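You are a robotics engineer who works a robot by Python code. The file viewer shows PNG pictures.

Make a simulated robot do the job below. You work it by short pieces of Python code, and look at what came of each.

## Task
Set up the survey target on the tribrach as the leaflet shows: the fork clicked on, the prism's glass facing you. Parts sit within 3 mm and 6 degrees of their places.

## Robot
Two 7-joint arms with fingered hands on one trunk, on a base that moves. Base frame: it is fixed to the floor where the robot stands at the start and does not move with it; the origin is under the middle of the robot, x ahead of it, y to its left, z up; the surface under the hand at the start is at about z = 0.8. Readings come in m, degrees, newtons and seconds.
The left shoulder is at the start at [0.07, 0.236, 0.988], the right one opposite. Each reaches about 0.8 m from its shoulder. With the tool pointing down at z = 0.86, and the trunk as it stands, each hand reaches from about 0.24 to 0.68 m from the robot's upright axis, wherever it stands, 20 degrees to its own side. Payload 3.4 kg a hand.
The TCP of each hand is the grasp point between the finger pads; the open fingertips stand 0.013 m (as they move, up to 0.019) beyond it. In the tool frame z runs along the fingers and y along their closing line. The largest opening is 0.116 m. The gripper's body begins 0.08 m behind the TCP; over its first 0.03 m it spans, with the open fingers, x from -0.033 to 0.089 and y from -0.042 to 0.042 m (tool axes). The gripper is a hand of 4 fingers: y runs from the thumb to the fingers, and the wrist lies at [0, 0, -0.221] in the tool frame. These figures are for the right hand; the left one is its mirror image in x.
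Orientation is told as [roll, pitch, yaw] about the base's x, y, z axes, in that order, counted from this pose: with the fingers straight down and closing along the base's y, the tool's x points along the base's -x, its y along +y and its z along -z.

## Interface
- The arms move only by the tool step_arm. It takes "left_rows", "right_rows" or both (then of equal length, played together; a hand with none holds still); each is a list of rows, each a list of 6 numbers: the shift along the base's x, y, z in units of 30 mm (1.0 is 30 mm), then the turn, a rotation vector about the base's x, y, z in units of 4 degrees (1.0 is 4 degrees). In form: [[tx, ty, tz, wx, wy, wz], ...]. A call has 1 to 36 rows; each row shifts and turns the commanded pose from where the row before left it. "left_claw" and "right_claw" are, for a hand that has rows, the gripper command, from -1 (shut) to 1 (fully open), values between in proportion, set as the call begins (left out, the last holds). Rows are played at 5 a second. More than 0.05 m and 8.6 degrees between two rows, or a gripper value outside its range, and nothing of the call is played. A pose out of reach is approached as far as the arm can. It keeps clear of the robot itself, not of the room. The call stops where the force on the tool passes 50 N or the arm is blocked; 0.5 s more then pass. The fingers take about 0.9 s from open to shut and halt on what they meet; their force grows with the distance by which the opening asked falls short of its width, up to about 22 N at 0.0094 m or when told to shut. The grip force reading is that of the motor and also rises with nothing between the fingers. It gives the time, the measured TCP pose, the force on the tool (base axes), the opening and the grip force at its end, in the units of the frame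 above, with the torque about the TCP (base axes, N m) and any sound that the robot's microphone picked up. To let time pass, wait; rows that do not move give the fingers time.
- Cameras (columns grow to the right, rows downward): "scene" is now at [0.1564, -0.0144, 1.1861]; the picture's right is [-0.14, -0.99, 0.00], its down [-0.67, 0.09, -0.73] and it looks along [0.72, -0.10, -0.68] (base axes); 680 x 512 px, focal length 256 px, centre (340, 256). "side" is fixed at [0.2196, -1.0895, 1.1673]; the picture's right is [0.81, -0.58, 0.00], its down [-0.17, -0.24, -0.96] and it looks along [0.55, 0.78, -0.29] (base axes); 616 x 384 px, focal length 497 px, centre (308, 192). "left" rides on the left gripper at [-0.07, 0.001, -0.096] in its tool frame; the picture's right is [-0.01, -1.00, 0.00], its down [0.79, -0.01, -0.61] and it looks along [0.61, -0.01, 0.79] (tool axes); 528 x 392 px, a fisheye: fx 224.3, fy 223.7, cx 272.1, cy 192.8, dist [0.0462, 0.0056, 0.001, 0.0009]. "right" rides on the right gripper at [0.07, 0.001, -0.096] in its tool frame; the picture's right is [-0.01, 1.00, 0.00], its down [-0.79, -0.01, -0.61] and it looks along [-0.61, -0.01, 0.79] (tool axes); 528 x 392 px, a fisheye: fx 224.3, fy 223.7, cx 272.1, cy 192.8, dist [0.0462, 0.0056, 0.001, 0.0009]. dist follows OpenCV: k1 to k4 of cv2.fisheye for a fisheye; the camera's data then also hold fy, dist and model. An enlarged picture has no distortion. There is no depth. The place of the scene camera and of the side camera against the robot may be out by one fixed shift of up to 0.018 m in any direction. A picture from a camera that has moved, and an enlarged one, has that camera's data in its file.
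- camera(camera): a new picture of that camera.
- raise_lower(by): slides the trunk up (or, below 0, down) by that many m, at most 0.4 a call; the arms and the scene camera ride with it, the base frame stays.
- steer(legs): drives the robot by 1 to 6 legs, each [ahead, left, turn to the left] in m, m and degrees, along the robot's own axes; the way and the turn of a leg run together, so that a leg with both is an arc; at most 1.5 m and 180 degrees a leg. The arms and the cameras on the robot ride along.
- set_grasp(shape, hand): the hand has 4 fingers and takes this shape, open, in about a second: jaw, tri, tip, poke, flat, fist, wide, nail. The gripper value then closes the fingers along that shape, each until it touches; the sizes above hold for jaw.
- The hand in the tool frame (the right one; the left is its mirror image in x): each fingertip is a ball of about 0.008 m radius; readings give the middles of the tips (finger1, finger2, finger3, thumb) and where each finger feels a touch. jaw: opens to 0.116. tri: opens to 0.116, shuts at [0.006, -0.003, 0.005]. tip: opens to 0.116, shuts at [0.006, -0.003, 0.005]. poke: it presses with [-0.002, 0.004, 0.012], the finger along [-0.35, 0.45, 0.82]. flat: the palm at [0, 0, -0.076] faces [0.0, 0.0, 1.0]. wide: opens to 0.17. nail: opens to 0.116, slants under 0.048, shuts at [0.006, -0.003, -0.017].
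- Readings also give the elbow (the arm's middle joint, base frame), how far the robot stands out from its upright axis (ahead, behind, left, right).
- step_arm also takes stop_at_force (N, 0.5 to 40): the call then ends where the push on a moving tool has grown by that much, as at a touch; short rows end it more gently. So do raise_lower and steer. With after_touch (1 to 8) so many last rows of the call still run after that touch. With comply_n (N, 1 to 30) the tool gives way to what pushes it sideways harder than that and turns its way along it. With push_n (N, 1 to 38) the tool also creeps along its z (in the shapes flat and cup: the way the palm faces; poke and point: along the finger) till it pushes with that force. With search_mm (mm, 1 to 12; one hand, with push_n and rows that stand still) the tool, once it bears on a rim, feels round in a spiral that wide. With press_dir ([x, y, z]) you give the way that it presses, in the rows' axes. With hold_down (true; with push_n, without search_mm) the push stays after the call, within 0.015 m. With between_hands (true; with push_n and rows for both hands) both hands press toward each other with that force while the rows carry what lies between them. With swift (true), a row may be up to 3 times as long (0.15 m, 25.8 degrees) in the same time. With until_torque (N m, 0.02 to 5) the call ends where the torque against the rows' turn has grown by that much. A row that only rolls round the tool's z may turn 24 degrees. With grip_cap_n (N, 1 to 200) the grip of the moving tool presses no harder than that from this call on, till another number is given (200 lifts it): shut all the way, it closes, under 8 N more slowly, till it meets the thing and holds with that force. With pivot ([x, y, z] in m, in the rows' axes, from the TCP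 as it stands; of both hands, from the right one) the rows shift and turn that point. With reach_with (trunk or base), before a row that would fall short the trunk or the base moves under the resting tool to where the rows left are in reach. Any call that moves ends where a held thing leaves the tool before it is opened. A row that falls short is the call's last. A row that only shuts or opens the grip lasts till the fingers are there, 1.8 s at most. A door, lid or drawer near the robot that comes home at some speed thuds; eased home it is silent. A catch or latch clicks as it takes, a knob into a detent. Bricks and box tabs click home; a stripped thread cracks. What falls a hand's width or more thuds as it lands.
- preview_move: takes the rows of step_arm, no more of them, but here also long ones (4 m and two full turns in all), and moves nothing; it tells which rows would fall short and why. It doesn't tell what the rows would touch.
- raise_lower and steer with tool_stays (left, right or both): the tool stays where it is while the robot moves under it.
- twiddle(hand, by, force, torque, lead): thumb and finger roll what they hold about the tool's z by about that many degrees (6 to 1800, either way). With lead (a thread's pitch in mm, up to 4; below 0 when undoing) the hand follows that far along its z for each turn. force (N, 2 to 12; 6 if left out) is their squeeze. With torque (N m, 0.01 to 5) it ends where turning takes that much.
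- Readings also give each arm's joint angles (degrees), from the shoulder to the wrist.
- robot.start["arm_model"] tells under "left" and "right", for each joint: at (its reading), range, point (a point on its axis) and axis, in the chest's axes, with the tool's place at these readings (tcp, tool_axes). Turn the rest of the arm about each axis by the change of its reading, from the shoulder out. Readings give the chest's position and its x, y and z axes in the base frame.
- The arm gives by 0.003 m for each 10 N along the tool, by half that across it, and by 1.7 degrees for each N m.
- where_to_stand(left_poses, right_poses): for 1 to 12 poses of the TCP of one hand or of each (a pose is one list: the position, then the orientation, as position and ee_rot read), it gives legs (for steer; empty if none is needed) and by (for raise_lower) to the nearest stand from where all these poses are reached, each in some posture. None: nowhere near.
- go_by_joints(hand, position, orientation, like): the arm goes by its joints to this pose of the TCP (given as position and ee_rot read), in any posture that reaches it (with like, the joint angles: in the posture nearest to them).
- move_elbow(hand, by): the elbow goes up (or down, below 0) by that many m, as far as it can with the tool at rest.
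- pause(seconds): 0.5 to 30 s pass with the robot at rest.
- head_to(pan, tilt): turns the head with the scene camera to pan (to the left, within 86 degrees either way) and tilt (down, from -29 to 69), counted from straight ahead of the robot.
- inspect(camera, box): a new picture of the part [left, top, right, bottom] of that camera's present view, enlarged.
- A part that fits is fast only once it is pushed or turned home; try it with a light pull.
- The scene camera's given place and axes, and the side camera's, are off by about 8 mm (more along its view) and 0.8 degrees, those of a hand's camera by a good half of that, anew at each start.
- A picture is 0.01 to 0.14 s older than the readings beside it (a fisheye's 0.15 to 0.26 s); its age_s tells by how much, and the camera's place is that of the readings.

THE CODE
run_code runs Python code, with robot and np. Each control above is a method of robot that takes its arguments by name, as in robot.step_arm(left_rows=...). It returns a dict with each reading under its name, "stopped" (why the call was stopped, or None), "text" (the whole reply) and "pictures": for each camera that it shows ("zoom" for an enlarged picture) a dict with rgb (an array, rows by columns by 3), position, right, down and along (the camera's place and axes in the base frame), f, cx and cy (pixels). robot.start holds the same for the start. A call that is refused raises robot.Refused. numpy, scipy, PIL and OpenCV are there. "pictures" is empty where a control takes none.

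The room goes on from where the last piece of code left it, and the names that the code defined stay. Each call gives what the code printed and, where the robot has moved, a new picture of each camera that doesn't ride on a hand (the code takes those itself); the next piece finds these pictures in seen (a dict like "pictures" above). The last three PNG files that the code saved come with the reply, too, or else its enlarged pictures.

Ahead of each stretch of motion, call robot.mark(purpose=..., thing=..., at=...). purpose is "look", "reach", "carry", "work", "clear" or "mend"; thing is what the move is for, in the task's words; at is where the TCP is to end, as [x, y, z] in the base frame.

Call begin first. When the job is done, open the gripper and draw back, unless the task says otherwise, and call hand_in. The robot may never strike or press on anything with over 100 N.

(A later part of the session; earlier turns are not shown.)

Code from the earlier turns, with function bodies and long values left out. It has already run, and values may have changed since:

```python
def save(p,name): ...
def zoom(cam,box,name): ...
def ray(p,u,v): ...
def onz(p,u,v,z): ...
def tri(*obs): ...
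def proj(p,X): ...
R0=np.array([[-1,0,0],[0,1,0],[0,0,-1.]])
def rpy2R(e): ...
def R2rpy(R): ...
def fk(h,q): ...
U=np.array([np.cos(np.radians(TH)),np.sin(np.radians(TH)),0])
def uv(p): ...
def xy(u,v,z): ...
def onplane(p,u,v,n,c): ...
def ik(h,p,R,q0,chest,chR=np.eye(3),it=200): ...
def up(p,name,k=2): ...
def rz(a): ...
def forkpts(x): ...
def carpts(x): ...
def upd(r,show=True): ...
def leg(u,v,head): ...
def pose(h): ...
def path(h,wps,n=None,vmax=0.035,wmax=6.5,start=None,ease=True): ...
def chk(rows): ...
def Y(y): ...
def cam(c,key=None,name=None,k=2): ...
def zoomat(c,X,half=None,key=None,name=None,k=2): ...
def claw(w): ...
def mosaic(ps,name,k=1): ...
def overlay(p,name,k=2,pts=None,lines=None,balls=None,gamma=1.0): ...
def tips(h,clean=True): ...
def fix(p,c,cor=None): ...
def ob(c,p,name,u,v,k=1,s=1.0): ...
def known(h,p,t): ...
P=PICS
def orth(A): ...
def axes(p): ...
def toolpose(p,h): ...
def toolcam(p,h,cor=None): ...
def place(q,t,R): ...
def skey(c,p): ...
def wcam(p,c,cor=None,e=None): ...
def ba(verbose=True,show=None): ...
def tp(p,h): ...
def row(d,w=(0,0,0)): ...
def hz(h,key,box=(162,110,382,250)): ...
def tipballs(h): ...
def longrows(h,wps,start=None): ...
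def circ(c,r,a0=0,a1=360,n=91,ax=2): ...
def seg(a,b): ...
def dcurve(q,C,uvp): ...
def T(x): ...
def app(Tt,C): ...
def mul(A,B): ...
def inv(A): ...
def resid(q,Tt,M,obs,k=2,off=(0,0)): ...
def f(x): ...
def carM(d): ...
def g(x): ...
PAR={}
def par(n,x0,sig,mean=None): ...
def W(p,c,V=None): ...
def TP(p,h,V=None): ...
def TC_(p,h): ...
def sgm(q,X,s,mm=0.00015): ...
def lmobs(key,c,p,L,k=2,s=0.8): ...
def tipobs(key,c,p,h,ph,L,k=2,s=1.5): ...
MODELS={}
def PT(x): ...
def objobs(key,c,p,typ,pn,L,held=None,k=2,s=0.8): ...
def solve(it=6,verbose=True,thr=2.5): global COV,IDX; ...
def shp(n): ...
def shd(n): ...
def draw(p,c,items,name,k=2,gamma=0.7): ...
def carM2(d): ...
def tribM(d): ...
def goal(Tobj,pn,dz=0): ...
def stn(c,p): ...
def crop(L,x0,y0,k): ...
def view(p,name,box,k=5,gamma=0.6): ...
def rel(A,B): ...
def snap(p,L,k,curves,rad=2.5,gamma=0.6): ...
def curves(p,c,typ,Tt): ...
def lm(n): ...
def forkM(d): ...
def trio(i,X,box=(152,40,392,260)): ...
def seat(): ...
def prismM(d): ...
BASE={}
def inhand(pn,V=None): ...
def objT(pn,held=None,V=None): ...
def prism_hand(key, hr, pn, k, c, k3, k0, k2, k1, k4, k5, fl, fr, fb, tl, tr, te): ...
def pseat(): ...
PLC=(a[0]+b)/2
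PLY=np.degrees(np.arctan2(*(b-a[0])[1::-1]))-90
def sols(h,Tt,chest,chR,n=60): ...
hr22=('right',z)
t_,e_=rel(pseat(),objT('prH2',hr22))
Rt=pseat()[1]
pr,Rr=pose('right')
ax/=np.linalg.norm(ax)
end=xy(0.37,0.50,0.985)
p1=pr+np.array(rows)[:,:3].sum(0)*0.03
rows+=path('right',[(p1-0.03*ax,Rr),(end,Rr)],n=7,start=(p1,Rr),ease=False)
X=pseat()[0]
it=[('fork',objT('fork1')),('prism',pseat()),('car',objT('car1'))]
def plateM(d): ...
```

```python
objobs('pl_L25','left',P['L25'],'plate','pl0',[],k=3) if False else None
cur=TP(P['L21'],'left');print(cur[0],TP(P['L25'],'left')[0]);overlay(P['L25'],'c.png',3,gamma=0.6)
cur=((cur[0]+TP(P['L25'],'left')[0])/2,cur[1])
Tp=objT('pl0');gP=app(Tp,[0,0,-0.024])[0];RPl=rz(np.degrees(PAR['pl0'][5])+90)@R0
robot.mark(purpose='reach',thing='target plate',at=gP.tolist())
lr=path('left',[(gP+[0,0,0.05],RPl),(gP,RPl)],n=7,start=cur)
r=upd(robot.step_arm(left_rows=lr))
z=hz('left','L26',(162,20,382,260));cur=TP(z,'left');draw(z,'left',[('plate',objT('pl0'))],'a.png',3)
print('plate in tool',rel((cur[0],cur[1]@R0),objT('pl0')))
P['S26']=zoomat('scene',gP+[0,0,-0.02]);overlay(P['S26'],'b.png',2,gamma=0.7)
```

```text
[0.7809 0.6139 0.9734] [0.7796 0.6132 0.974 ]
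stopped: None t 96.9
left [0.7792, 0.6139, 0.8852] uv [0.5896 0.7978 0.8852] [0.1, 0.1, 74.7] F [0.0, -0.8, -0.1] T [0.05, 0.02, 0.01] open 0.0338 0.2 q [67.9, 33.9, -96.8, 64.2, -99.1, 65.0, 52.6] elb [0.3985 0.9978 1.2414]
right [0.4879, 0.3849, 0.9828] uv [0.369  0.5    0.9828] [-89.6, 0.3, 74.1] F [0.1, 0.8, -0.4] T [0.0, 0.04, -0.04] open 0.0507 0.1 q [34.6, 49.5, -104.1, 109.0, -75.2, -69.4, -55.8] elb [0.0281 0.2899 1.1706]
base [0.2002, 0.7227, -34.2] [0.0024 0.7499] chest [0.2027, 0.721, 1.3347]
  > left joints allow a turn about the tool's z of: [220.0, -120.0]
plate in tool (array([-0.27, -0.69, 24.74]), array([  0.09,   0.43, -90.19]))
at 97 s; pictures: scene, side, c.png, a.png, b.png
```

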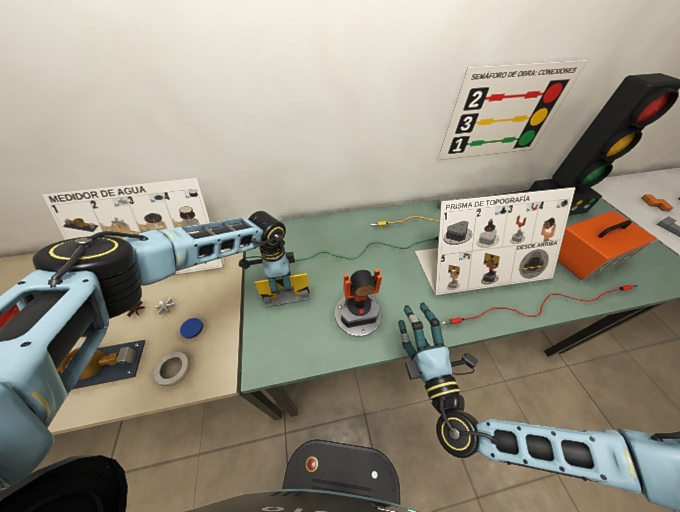

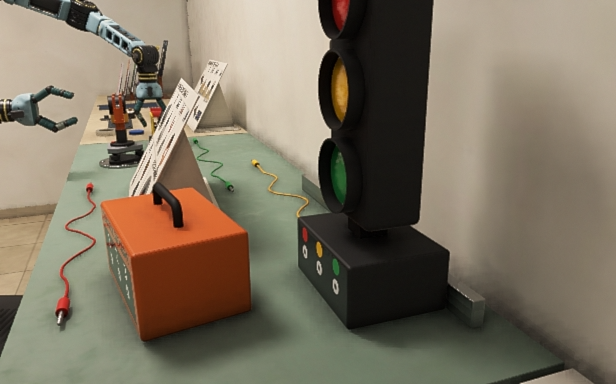

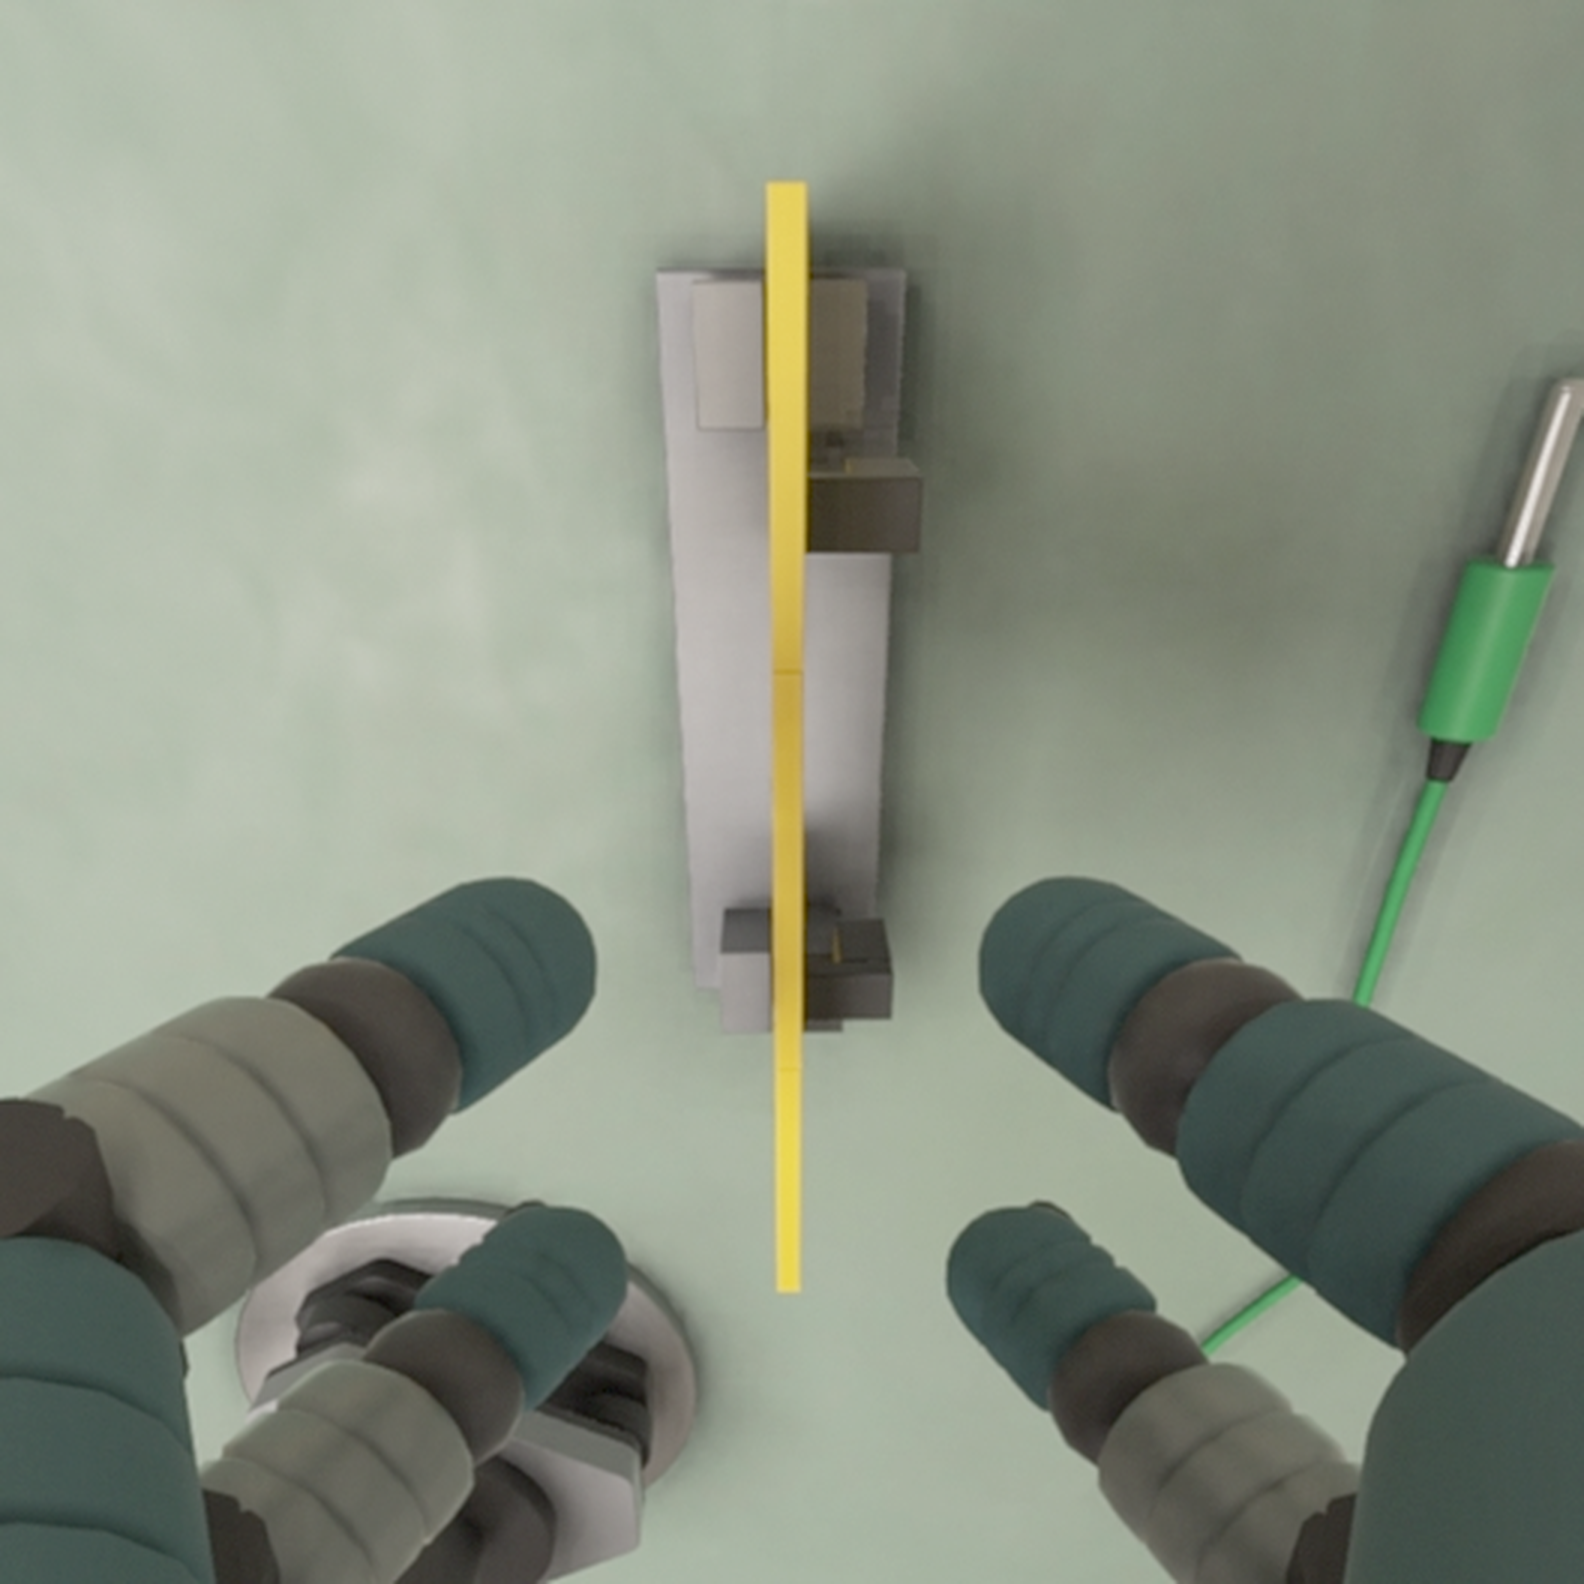

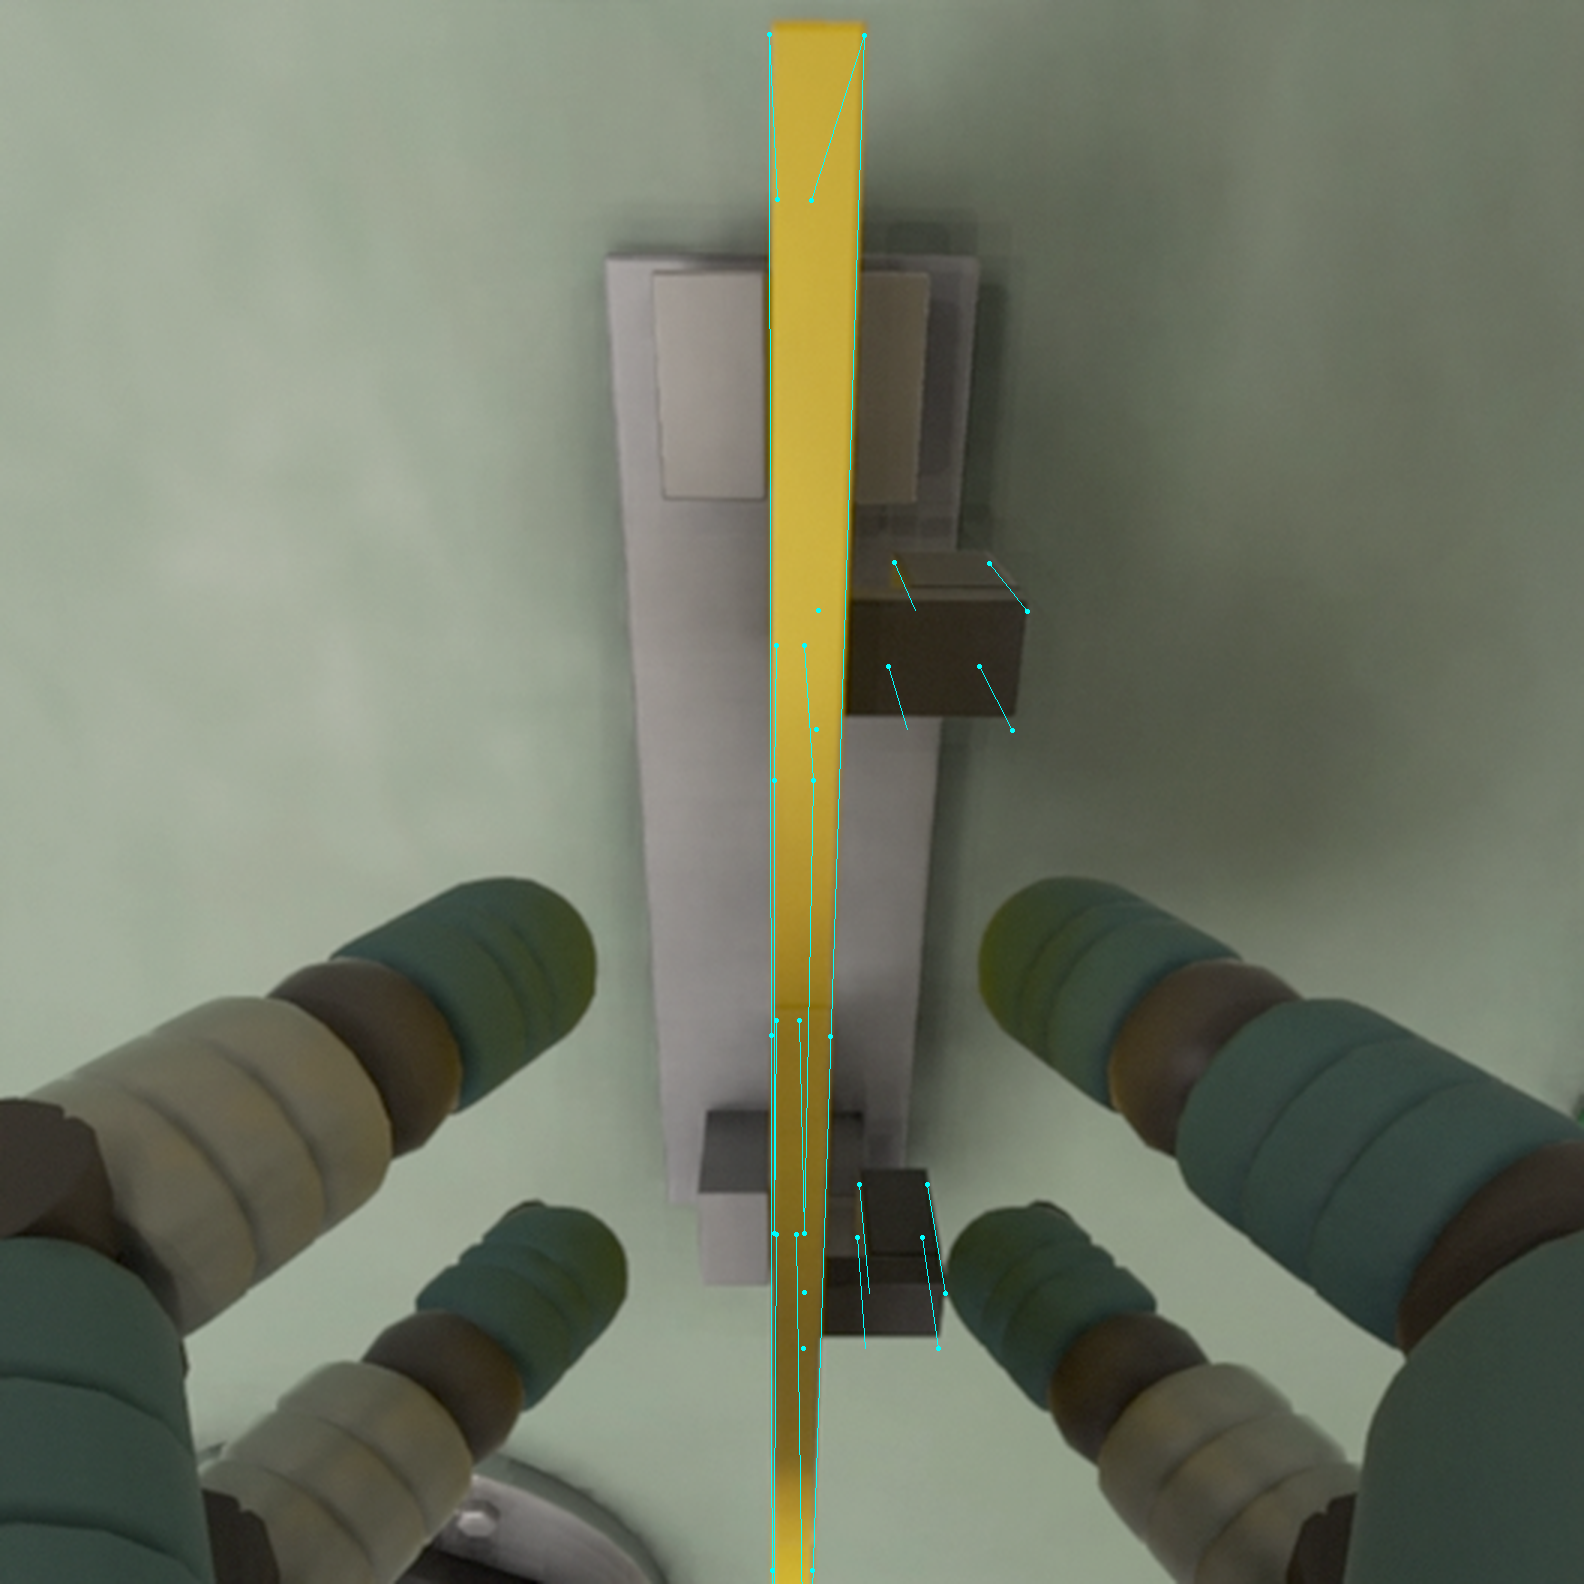

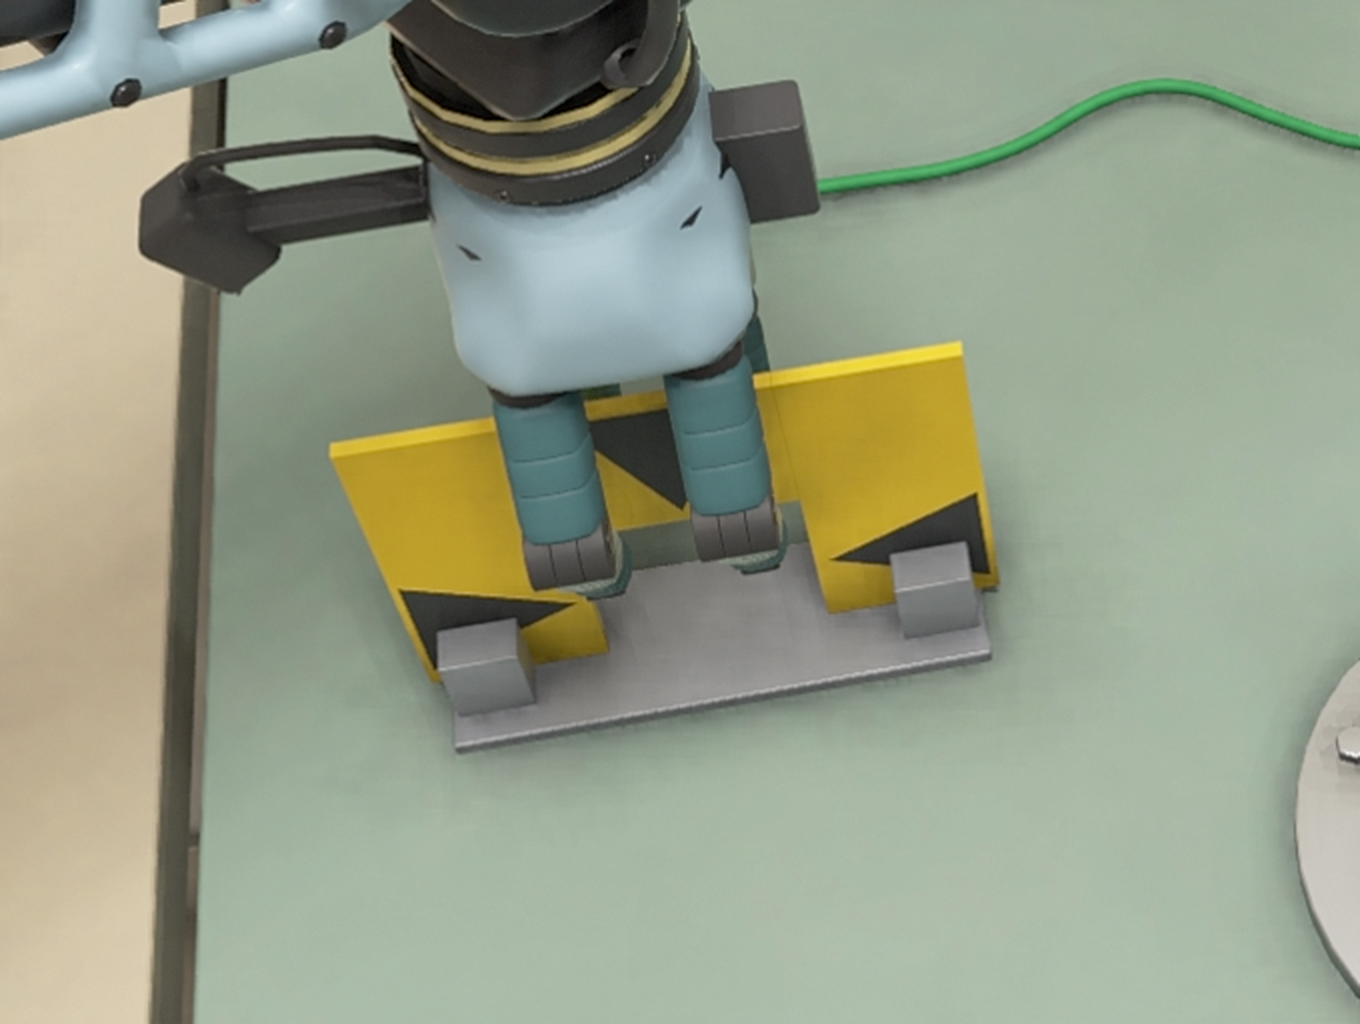

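```python
objobs('pl_L26','left',P['L26'],'plate','pl0',[('TNL',770,20),('TFL',867,21),('sNL',773,1006),('sFL',831,1006),('hLo1',1028,600),('hLi1',1016,716),('hLo3',893,551),('hLo2',992,551),('hRo1',941,1336),('hRi2',928,1170)],k=3,s=1.0)
r=upd(robot.step_arm(left_rows=[row(0.0003*U)]+[[0]*6]*3,left_claw=-1));print(r['left_fingertips'])
solve(3,False);shd('dim_plate')
def plseat():
    d=PAR['dim_plate'];return mul(objT('fork2'),(np.array([-(d[8]+d[9])/2,0,0.100+0.0505]),np.eye(3)))
par('plH',[0,0,-0.0245,0,0,-np.pi/2],1)
G=goal(plseat(),'plH');print(uv(G[0]),R2rpy(G[1]))
if r['left_gripper_force']>12 and '-' not in [x.strip() for x in [l for l in r['text'].split('\n') if l.startswith('left_touch')][0].split(':',1)[1].strip(' []').split(',')]:
    pl,Rl=pose('left');Gup=(G[0]+[0,0,0.07]-0.003*U,G[1])
    up_=[row([0,0,d]) for d in (0.003,0.006,0.010,0.015,0.02)];p1=pl+[0,0,0.054]
    lr=up_+path('left',[(p1+[0,0,0.04],Rl),(xy(0.55,0.765,1.09),Rl),(xy(0.485,0.64,1.122),G[1]),Gup],n=16,start=(p1,Rl),ease=False);
    last=np.array(lr.pop());lr+=[(last*k).tolist() for k in (0.6,0.3,0.1)];chk(lr)
    print(robot.preview_move(left_rows=lr)['text'].split('\n')[0])
    robot.mark(purpose='carry',thing='target plate',at=G[0].tolist())
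    r=upd(robot.step_arm(left_rows=lr+[[0]*6]*2))
    z=hz('left','L27',(162,10,382,260));hl27=('left',z);overlay(z,'a.png',3,gamma=0.6)
    X=plseat()[0]+[0,0,0.0];P['D27']=zoomat('side',X,half=70);P['S27']=zoomat('scene',X,half=75);P['R27']=zoomat('right',X,half=90)
    overlay(P['D27'],'b.png',2,gamma=0.6);overlay(P['S27'],'c.png',2,gamma=0.7)
```

```text
stopped: None t 98.9
left [0.7787, 0.6127, 0.886] uv [0.5894 0.7965 0.886 ] [0.0, -0.1, 74.6] F [0.6, -0.9, 0.1] T [0.04, -0.06, -0.09] open 0.0 21.7 q [67.9, 33.9, -96.8, 64.3, -99.2, 64.9, 52.6] elb [0.3985 0.9978 1.2414]
right [0.4882, 0.3849, 0.9828] uv [0.3693 0.5001 0.9828] [-89.6, 0.3, 74.1] F [0.1, -0.6, -0.7] T [0.01, 0.0, 0.0] open 0.0507 0.0 q [34.6, 49.5, -104.1, 109.1, -75.2, -69.4, -55.8] elb [0.0281 0.2899 1.1706]
base [0.2002, 0.7227, -34.2] [0.0024 0.7499] chest [0.2028, 0.7193, 1.335]
  > left_touch: [[-0.0186, 0.0049, 0.003], [0.0188, 0.0049, 0.0039], [0.0181, 0.0008, 0.0032], [-0.0183, 0.0016, 0.0044]]
  > left joints allow a turn about the tool's z of: [220.0, -120.0]
[[-0.0188, 0.0096, 0.0033], [0.0203, 0.0101, 0.0047], [0.0189, -0.0041, 0.0026], [-0.0198, -0.0044, 0.0045]]
dim_plate [ 74.9 105.6   1.9  28.9  49.9  35.   44.9  45.3  20.2  10.2  68.9]
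[0.4732 0.587  1.0303] [-0.1159  0.0158 74.2381]
23 rows; max step 0.026156288096852515 0.06267486003763396
every row is in reach
stopped: None t 104.7
left [0.6094, 0.4421, 1.1015] uv [0.4711 0.5872 1.1015] [-0.2, 0.1, 74.4] F [0.1, 0.5, -2.0] T [0.0, 0.01, 0.02] open 0.0 22.1 q [87.9, 12.5, -89.5, 78.6, -92.4, 89.4, 84.8] elb [0.4128 0.8887 1.3253]
right [0.4871, 0.3844, 0.9824] uv [0.3684 0.4993 0.9824] [-89.7, 0.1, 74.1] F [0.2, -0.3, -0.5] T [-0.03, 0.0, 0.02] open 0.0507 0.0 q [34.5, 49.3, -104.1, 108.6, -75.4, -69.5, -55.5] elb [0.0276 0.2907 1.1687]
base [0.2002, 0.7227, -34.2] [0.0024 0.7499] chest [0.2, 0.7197, 1.3373]
  > left_touch: [[-0.019, 0.0047, 0.0024], [0.0187, 0.0037, 0.0042], [0.0187, 0.0002, 0.0021], [-0.0189, 0.0009, 0.0039]]
  > left joints allow a turn about the tool's z of: [250.0, -80.0]
at 105 s; pictures: scene, side, a.png, b.png, c.png
```

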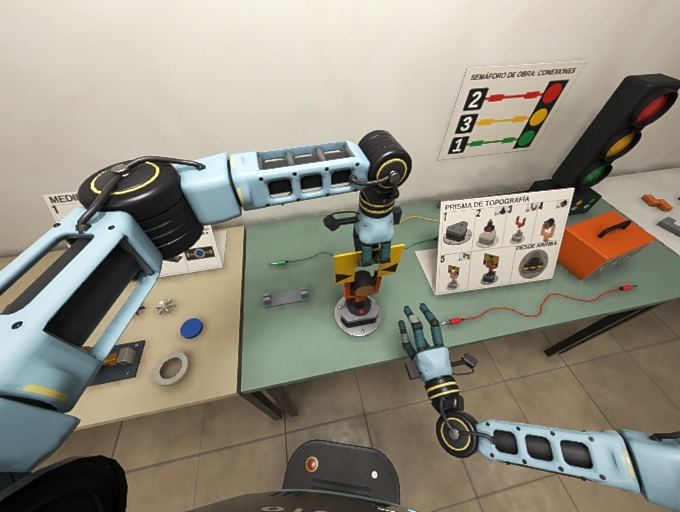

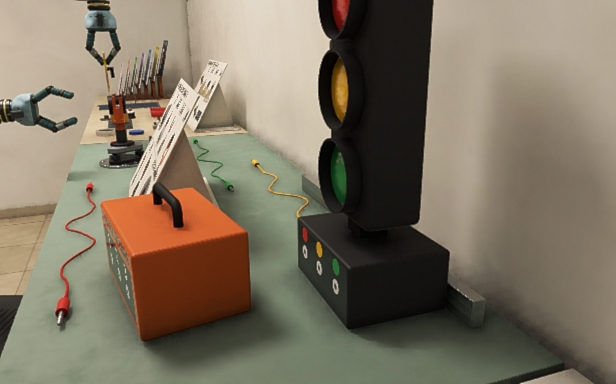

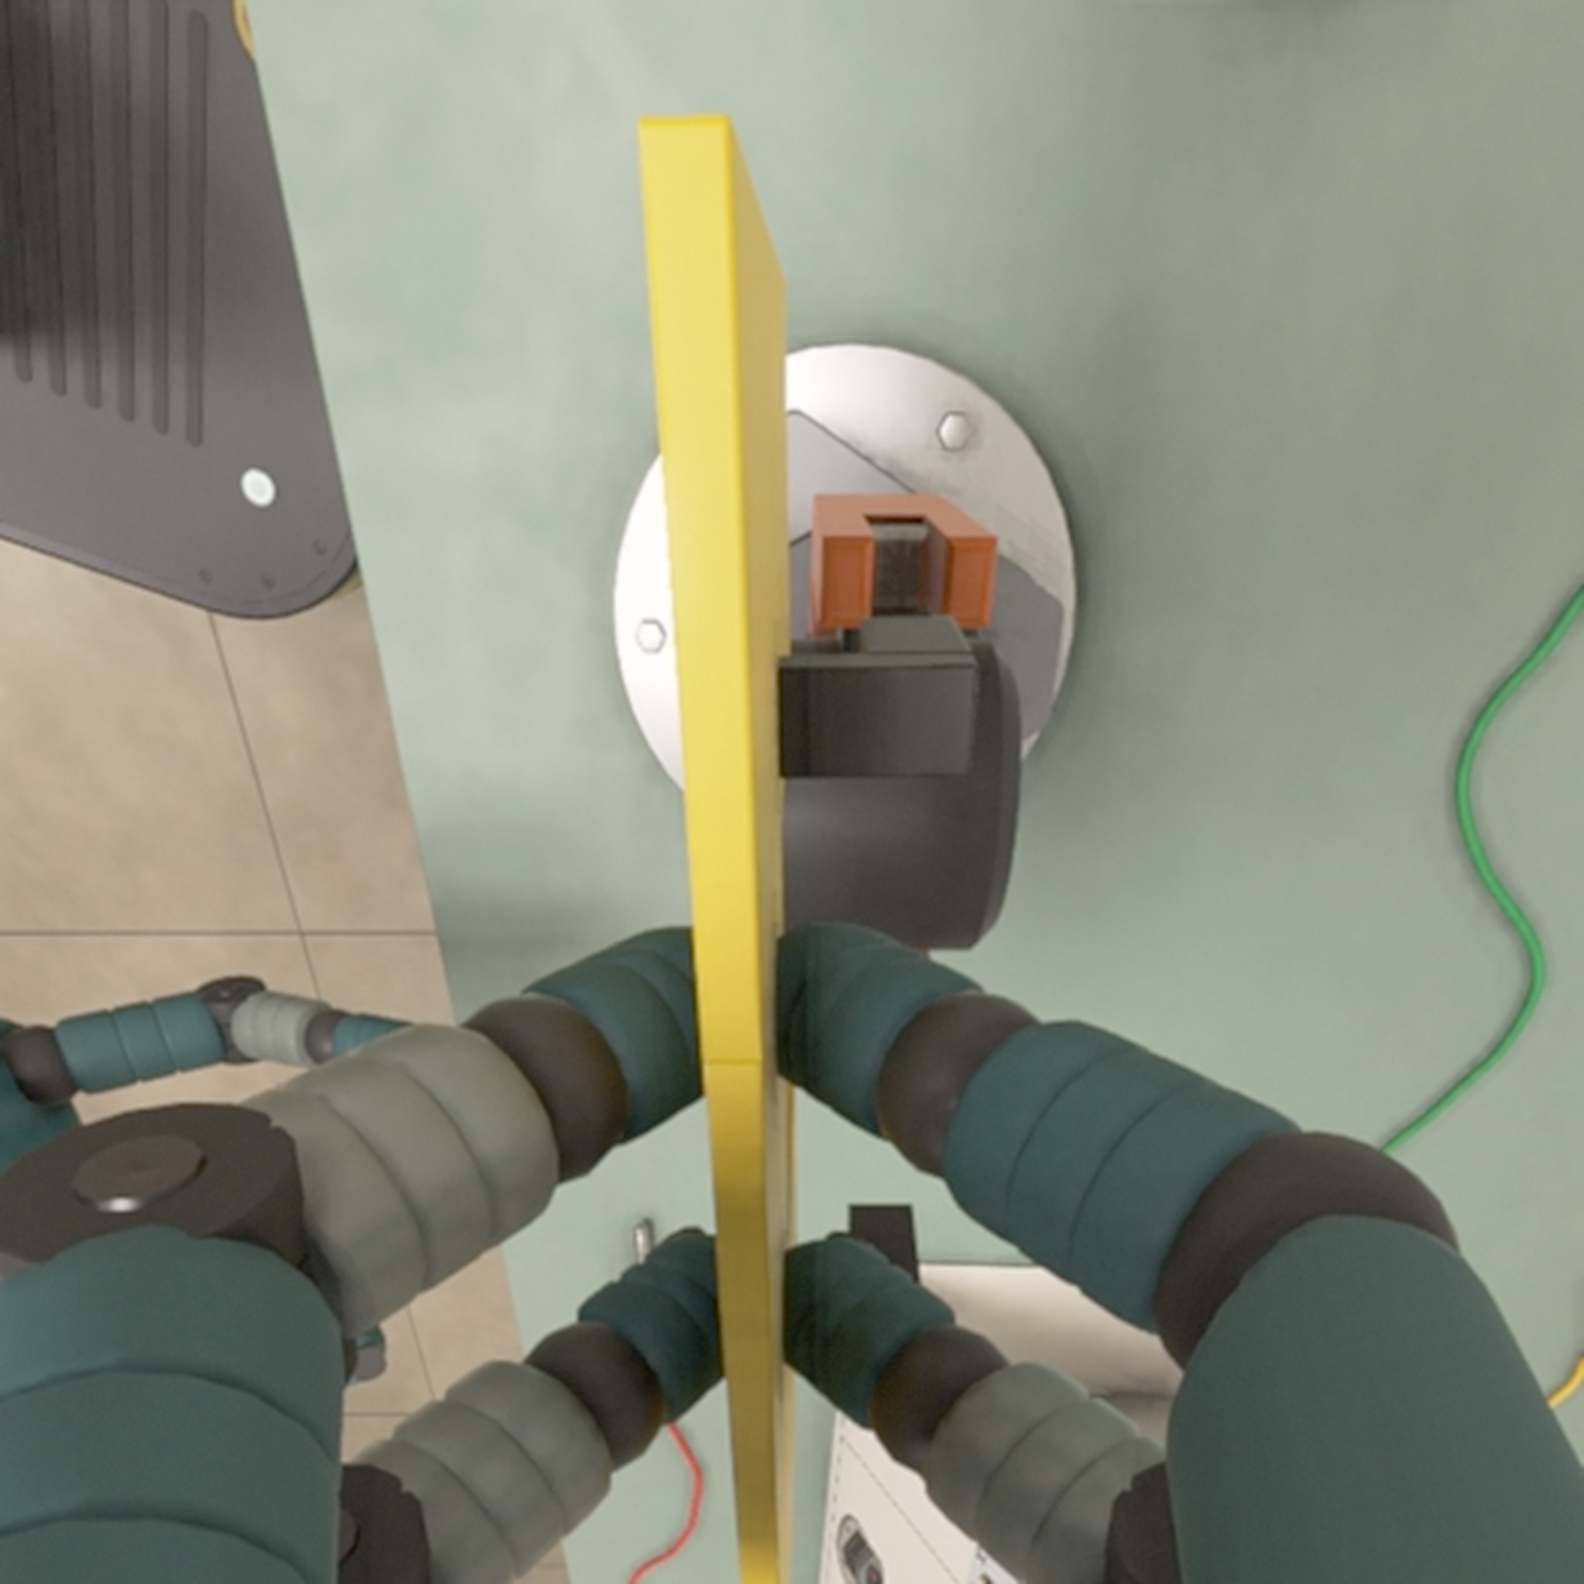

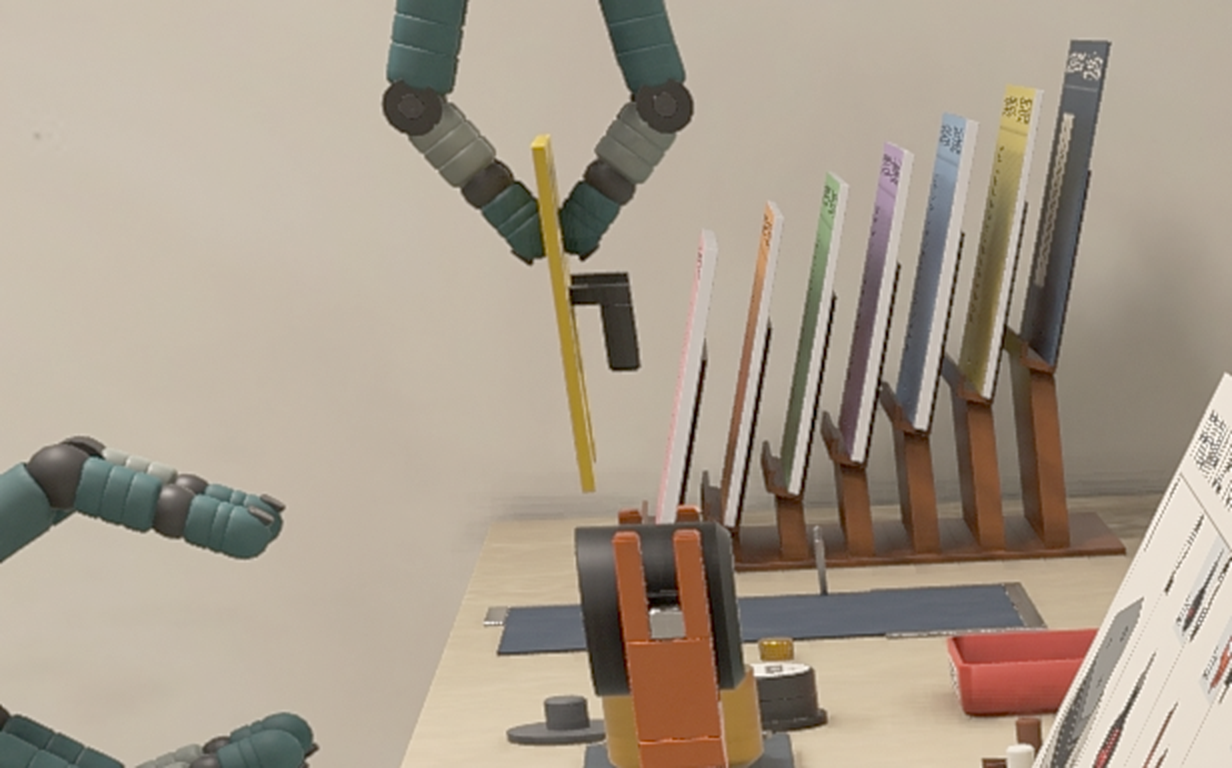

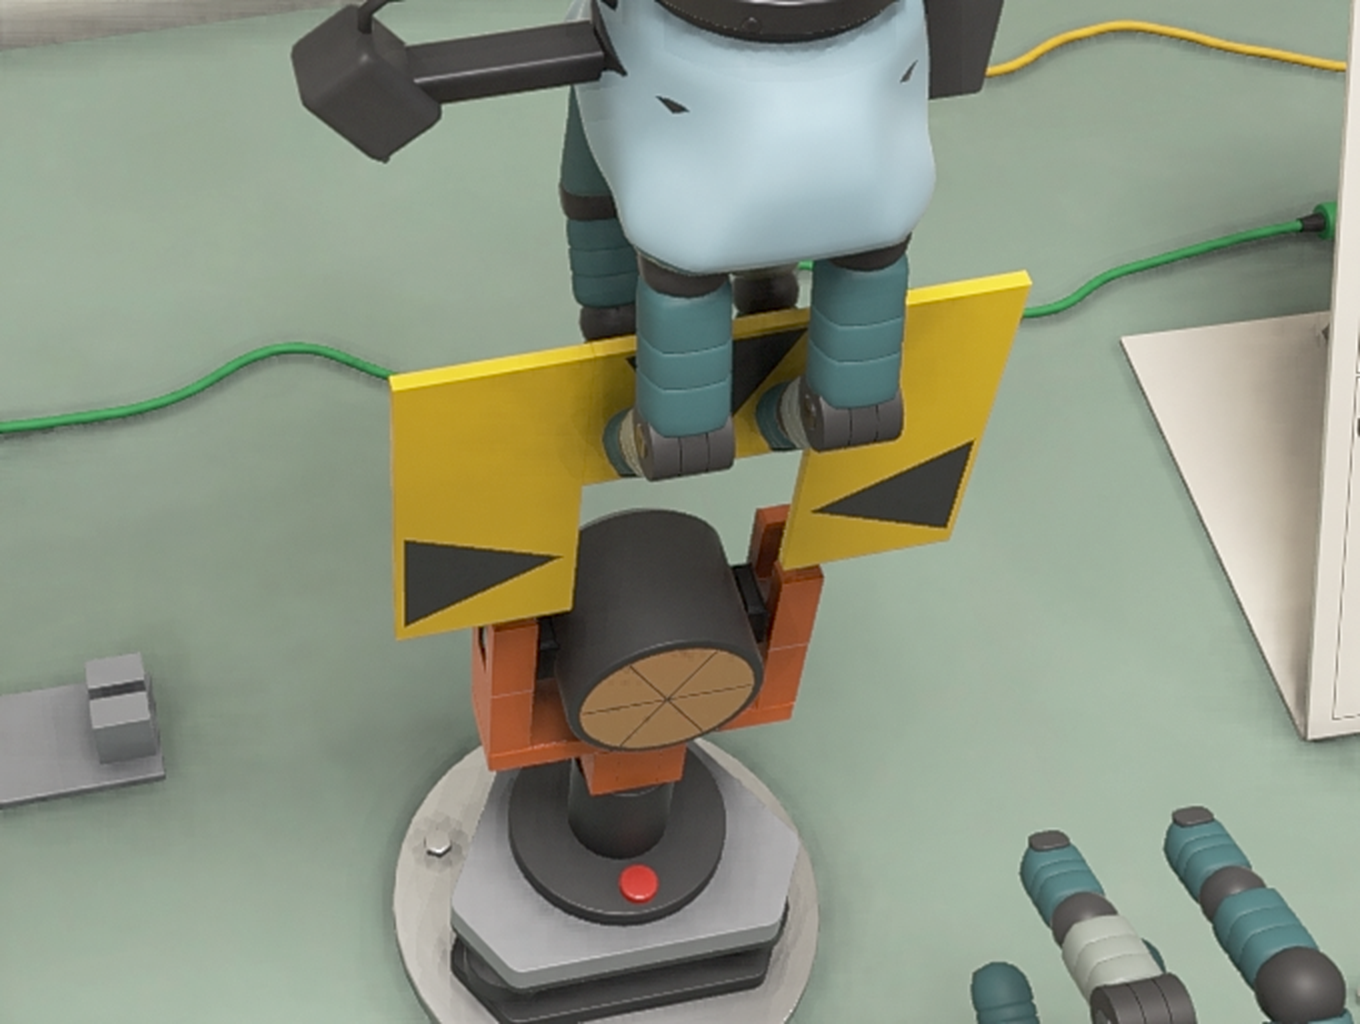

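```python
objobs('pl_L27','left',P['L27'],'plate','plH',[('TNL',640,118),('TFL',728,116),('sNL',706,1062),('sFL',760,1061),('BFL',786,280),('hLo1',975,668),('hLi1',968,775),('hLo3',861,617),('hLo2',952,617),('hRi3',850,1206),('hRi2',912,1206)],hl27,k=3,s=1.0)
objobs('f_L27','left',P['L27'],'fork','fork2',[('NLo4',823,537),('FLo4',997,537),('NLi4',821,630),('FLi4',992,631),('NLo1',815,495),('FLo1',932,494),('nLo3',864,515),('fLo3',921,515)],k=3)
objobs('pl_D27','side',P['D27'],'plate','plH',[('TNR',532,149),('TFR',546,148),('BNR',582,492),('BFR',595,491),('TFL',550,135),('BFL',596,461),('hRo2',640,369),('hRo3',610,371),('hRo1',630,287)],hl27,s=0.6)
objobs('f_D27','side',P['D27'],'fork','fork2',[('NRo3',627,643),('FRo3',710,640),('NRo4',613,540),('FRo4',699,537),('NRo2',639,742),('FRo2',721,739)],s=0.6)
objobs('pl_S27','scene',P['S27'],'plate','plH',[('TNL',392,392),('TFL',390,377),('TNR',1031,284),('TFR',1026,270),('BNL',397,640),('BNR',950,540),('mNL',572,609),('mNR',783,570),('nNL',583,486),('nNR',803,451)],hl27)
objobs('f_S27','scene',P['S27'],'fork','fork2',[('NLo1',490,772),('NRo1',790,719),('NLo3',491,698),('NLi3',533,692),('NRi3',770,649),('NRo3',808,644),('NRo4',823,576),('sNL',591,795),('sNR',681,779)])
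BASE['pr1']=rz(-15.8);par('pr1',np.r_[pseat()[0],0,0,0],1)
objobs('p_S24','scene',P['S24'],'prism','pr1',[('c',720,521),('k0',609,541),('k3',832,502),('k1',670,476),('k2',786,459),('k5',658,581),('k4',768,563)])
objobs('p_R24','right',P['R24'],'prism','pr1',[('c',381,667),('k3',381,523),('k0',380,797),('k2',223,600),('k1',231,736),('k4',539,595),('k5',530,731),('front',174,665),('front',586,655),('teRu',341,275),('teRd',409,275)],s=1.0)
objobs('p_D24','side',P['D24'],'prism','pr1',[('eR',570,226),('front',458,210)],s=0.6)
solve(5);shp('plH');shp('fork2');shd('dim_plate')
print('plate on fork',rel(plseat(),objT('plH',hl27)));print('prism in fork',rel(mul(objT('fork2'),(np.array([0,0,PAR['dim_fork'][7]+0.005]),np.eye(3))),objT('pr1')))
it=[('fork',objT('fork2')),('plate',objT('plH',hl27))]
draw(P['R27'],'right',it,'a.png');draw(P['D27'],'side',it,'b.png');draw(P['L27'],'left',it,'c.png')
```

```text
res car_L2 [ 0.6 -0.  -0.1  0.6  0.6 -0.8  0.1 -0.3 -0.  -0.8 -1.3 -1.1  0.  -1.2
  0.2 -0.4  1.9  3.4 -1.1  0.2 -0.1  0.2]
  res t_L13 [-0.8  0.7 -0.1  0.  -0.3 -3.1  0.9  0.5]
  res p_S21 [-0.2 -2.3  3.  -0.8  0.4 -1.   0.1  0.3  0.2 -1.7]
  res pl_L21 [ 0.5  0.1 -0.4  0.1 -0.2 -0.5 -0.7 -0.6 -0.9 -0.2 -0.1 -0.2 -0.3  0.1
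  0.   0.   0.5  0.7  0.  -0.3  0.4 -0.4 -0.7  0.4  0.7  5.   0.4  0.4
 -0.4 -0.8  0.8 -0.5]
  res pl_D [ 3.3 -1.1  0.7 -0.3  0.1  0.6  0.4  1.4]
  res f_L27 [ 0.   0.4 -0.3  0.9  0.1 -0.9 -1.9 -0.9 -0.4 -0.2  3.6  0.5 -1.   0.3
  1.3  0.4]
  res pl_D27 [-0.1 -1.1 -0.5 -0.7  0.4  0.6  0.5  0.7  0.2  1.1 -0.  -7.9  0.7 -0.6
 -1.1 -0.8 -0.3  0.9]
  res pl_S27 [ 0.1 -0.4 -0.7  0.5  0.1 -0.1 -0.5  0.8 -0.2  0.7  0.  -0.2 -0.6  0.1
  0.5  0.1 -0.5  0.5  4.7 -2.5]
scene [-2.7 -1.1 -0.5] [-0.41  0.62  0.29]
side [ 6.6  4.9 11.3] [-0.12 -0.14  0.34]
left [ 0.6 -0.3  6.1] [-0.12 -0.17  0.17]
right [ 0.3 -2.7 -9.7] [-0.01 -0.2   0.33]
plH [ 0.      0.0033 -0.0246] [  0.12  -1.03 -88.91] +- [0.26 0.25 0.47] [0.1  0.12 0.1 ]
fork2 [0.6261 0.4373 0.9042] [ -0.03  -0.05 -15.68] +- [0.28 0.35 0.38] [0.1  0.11 0.12]
dim_plate [ 74.9 104.4   1.9  28.8  49.9  35.3  44.9  44.6  20.3  10.6  69.4]
plate on fork (array([-5.49, -1.49, 70.8 ]), array([ 0.06, -1.19,  1.1 ]))
prism in fork (array([ 0.37, -0.82,  0.25]), array([-0.14,  0.08, -0.43]))
at 105 s; pictures: a.png, b.png, c.png
```

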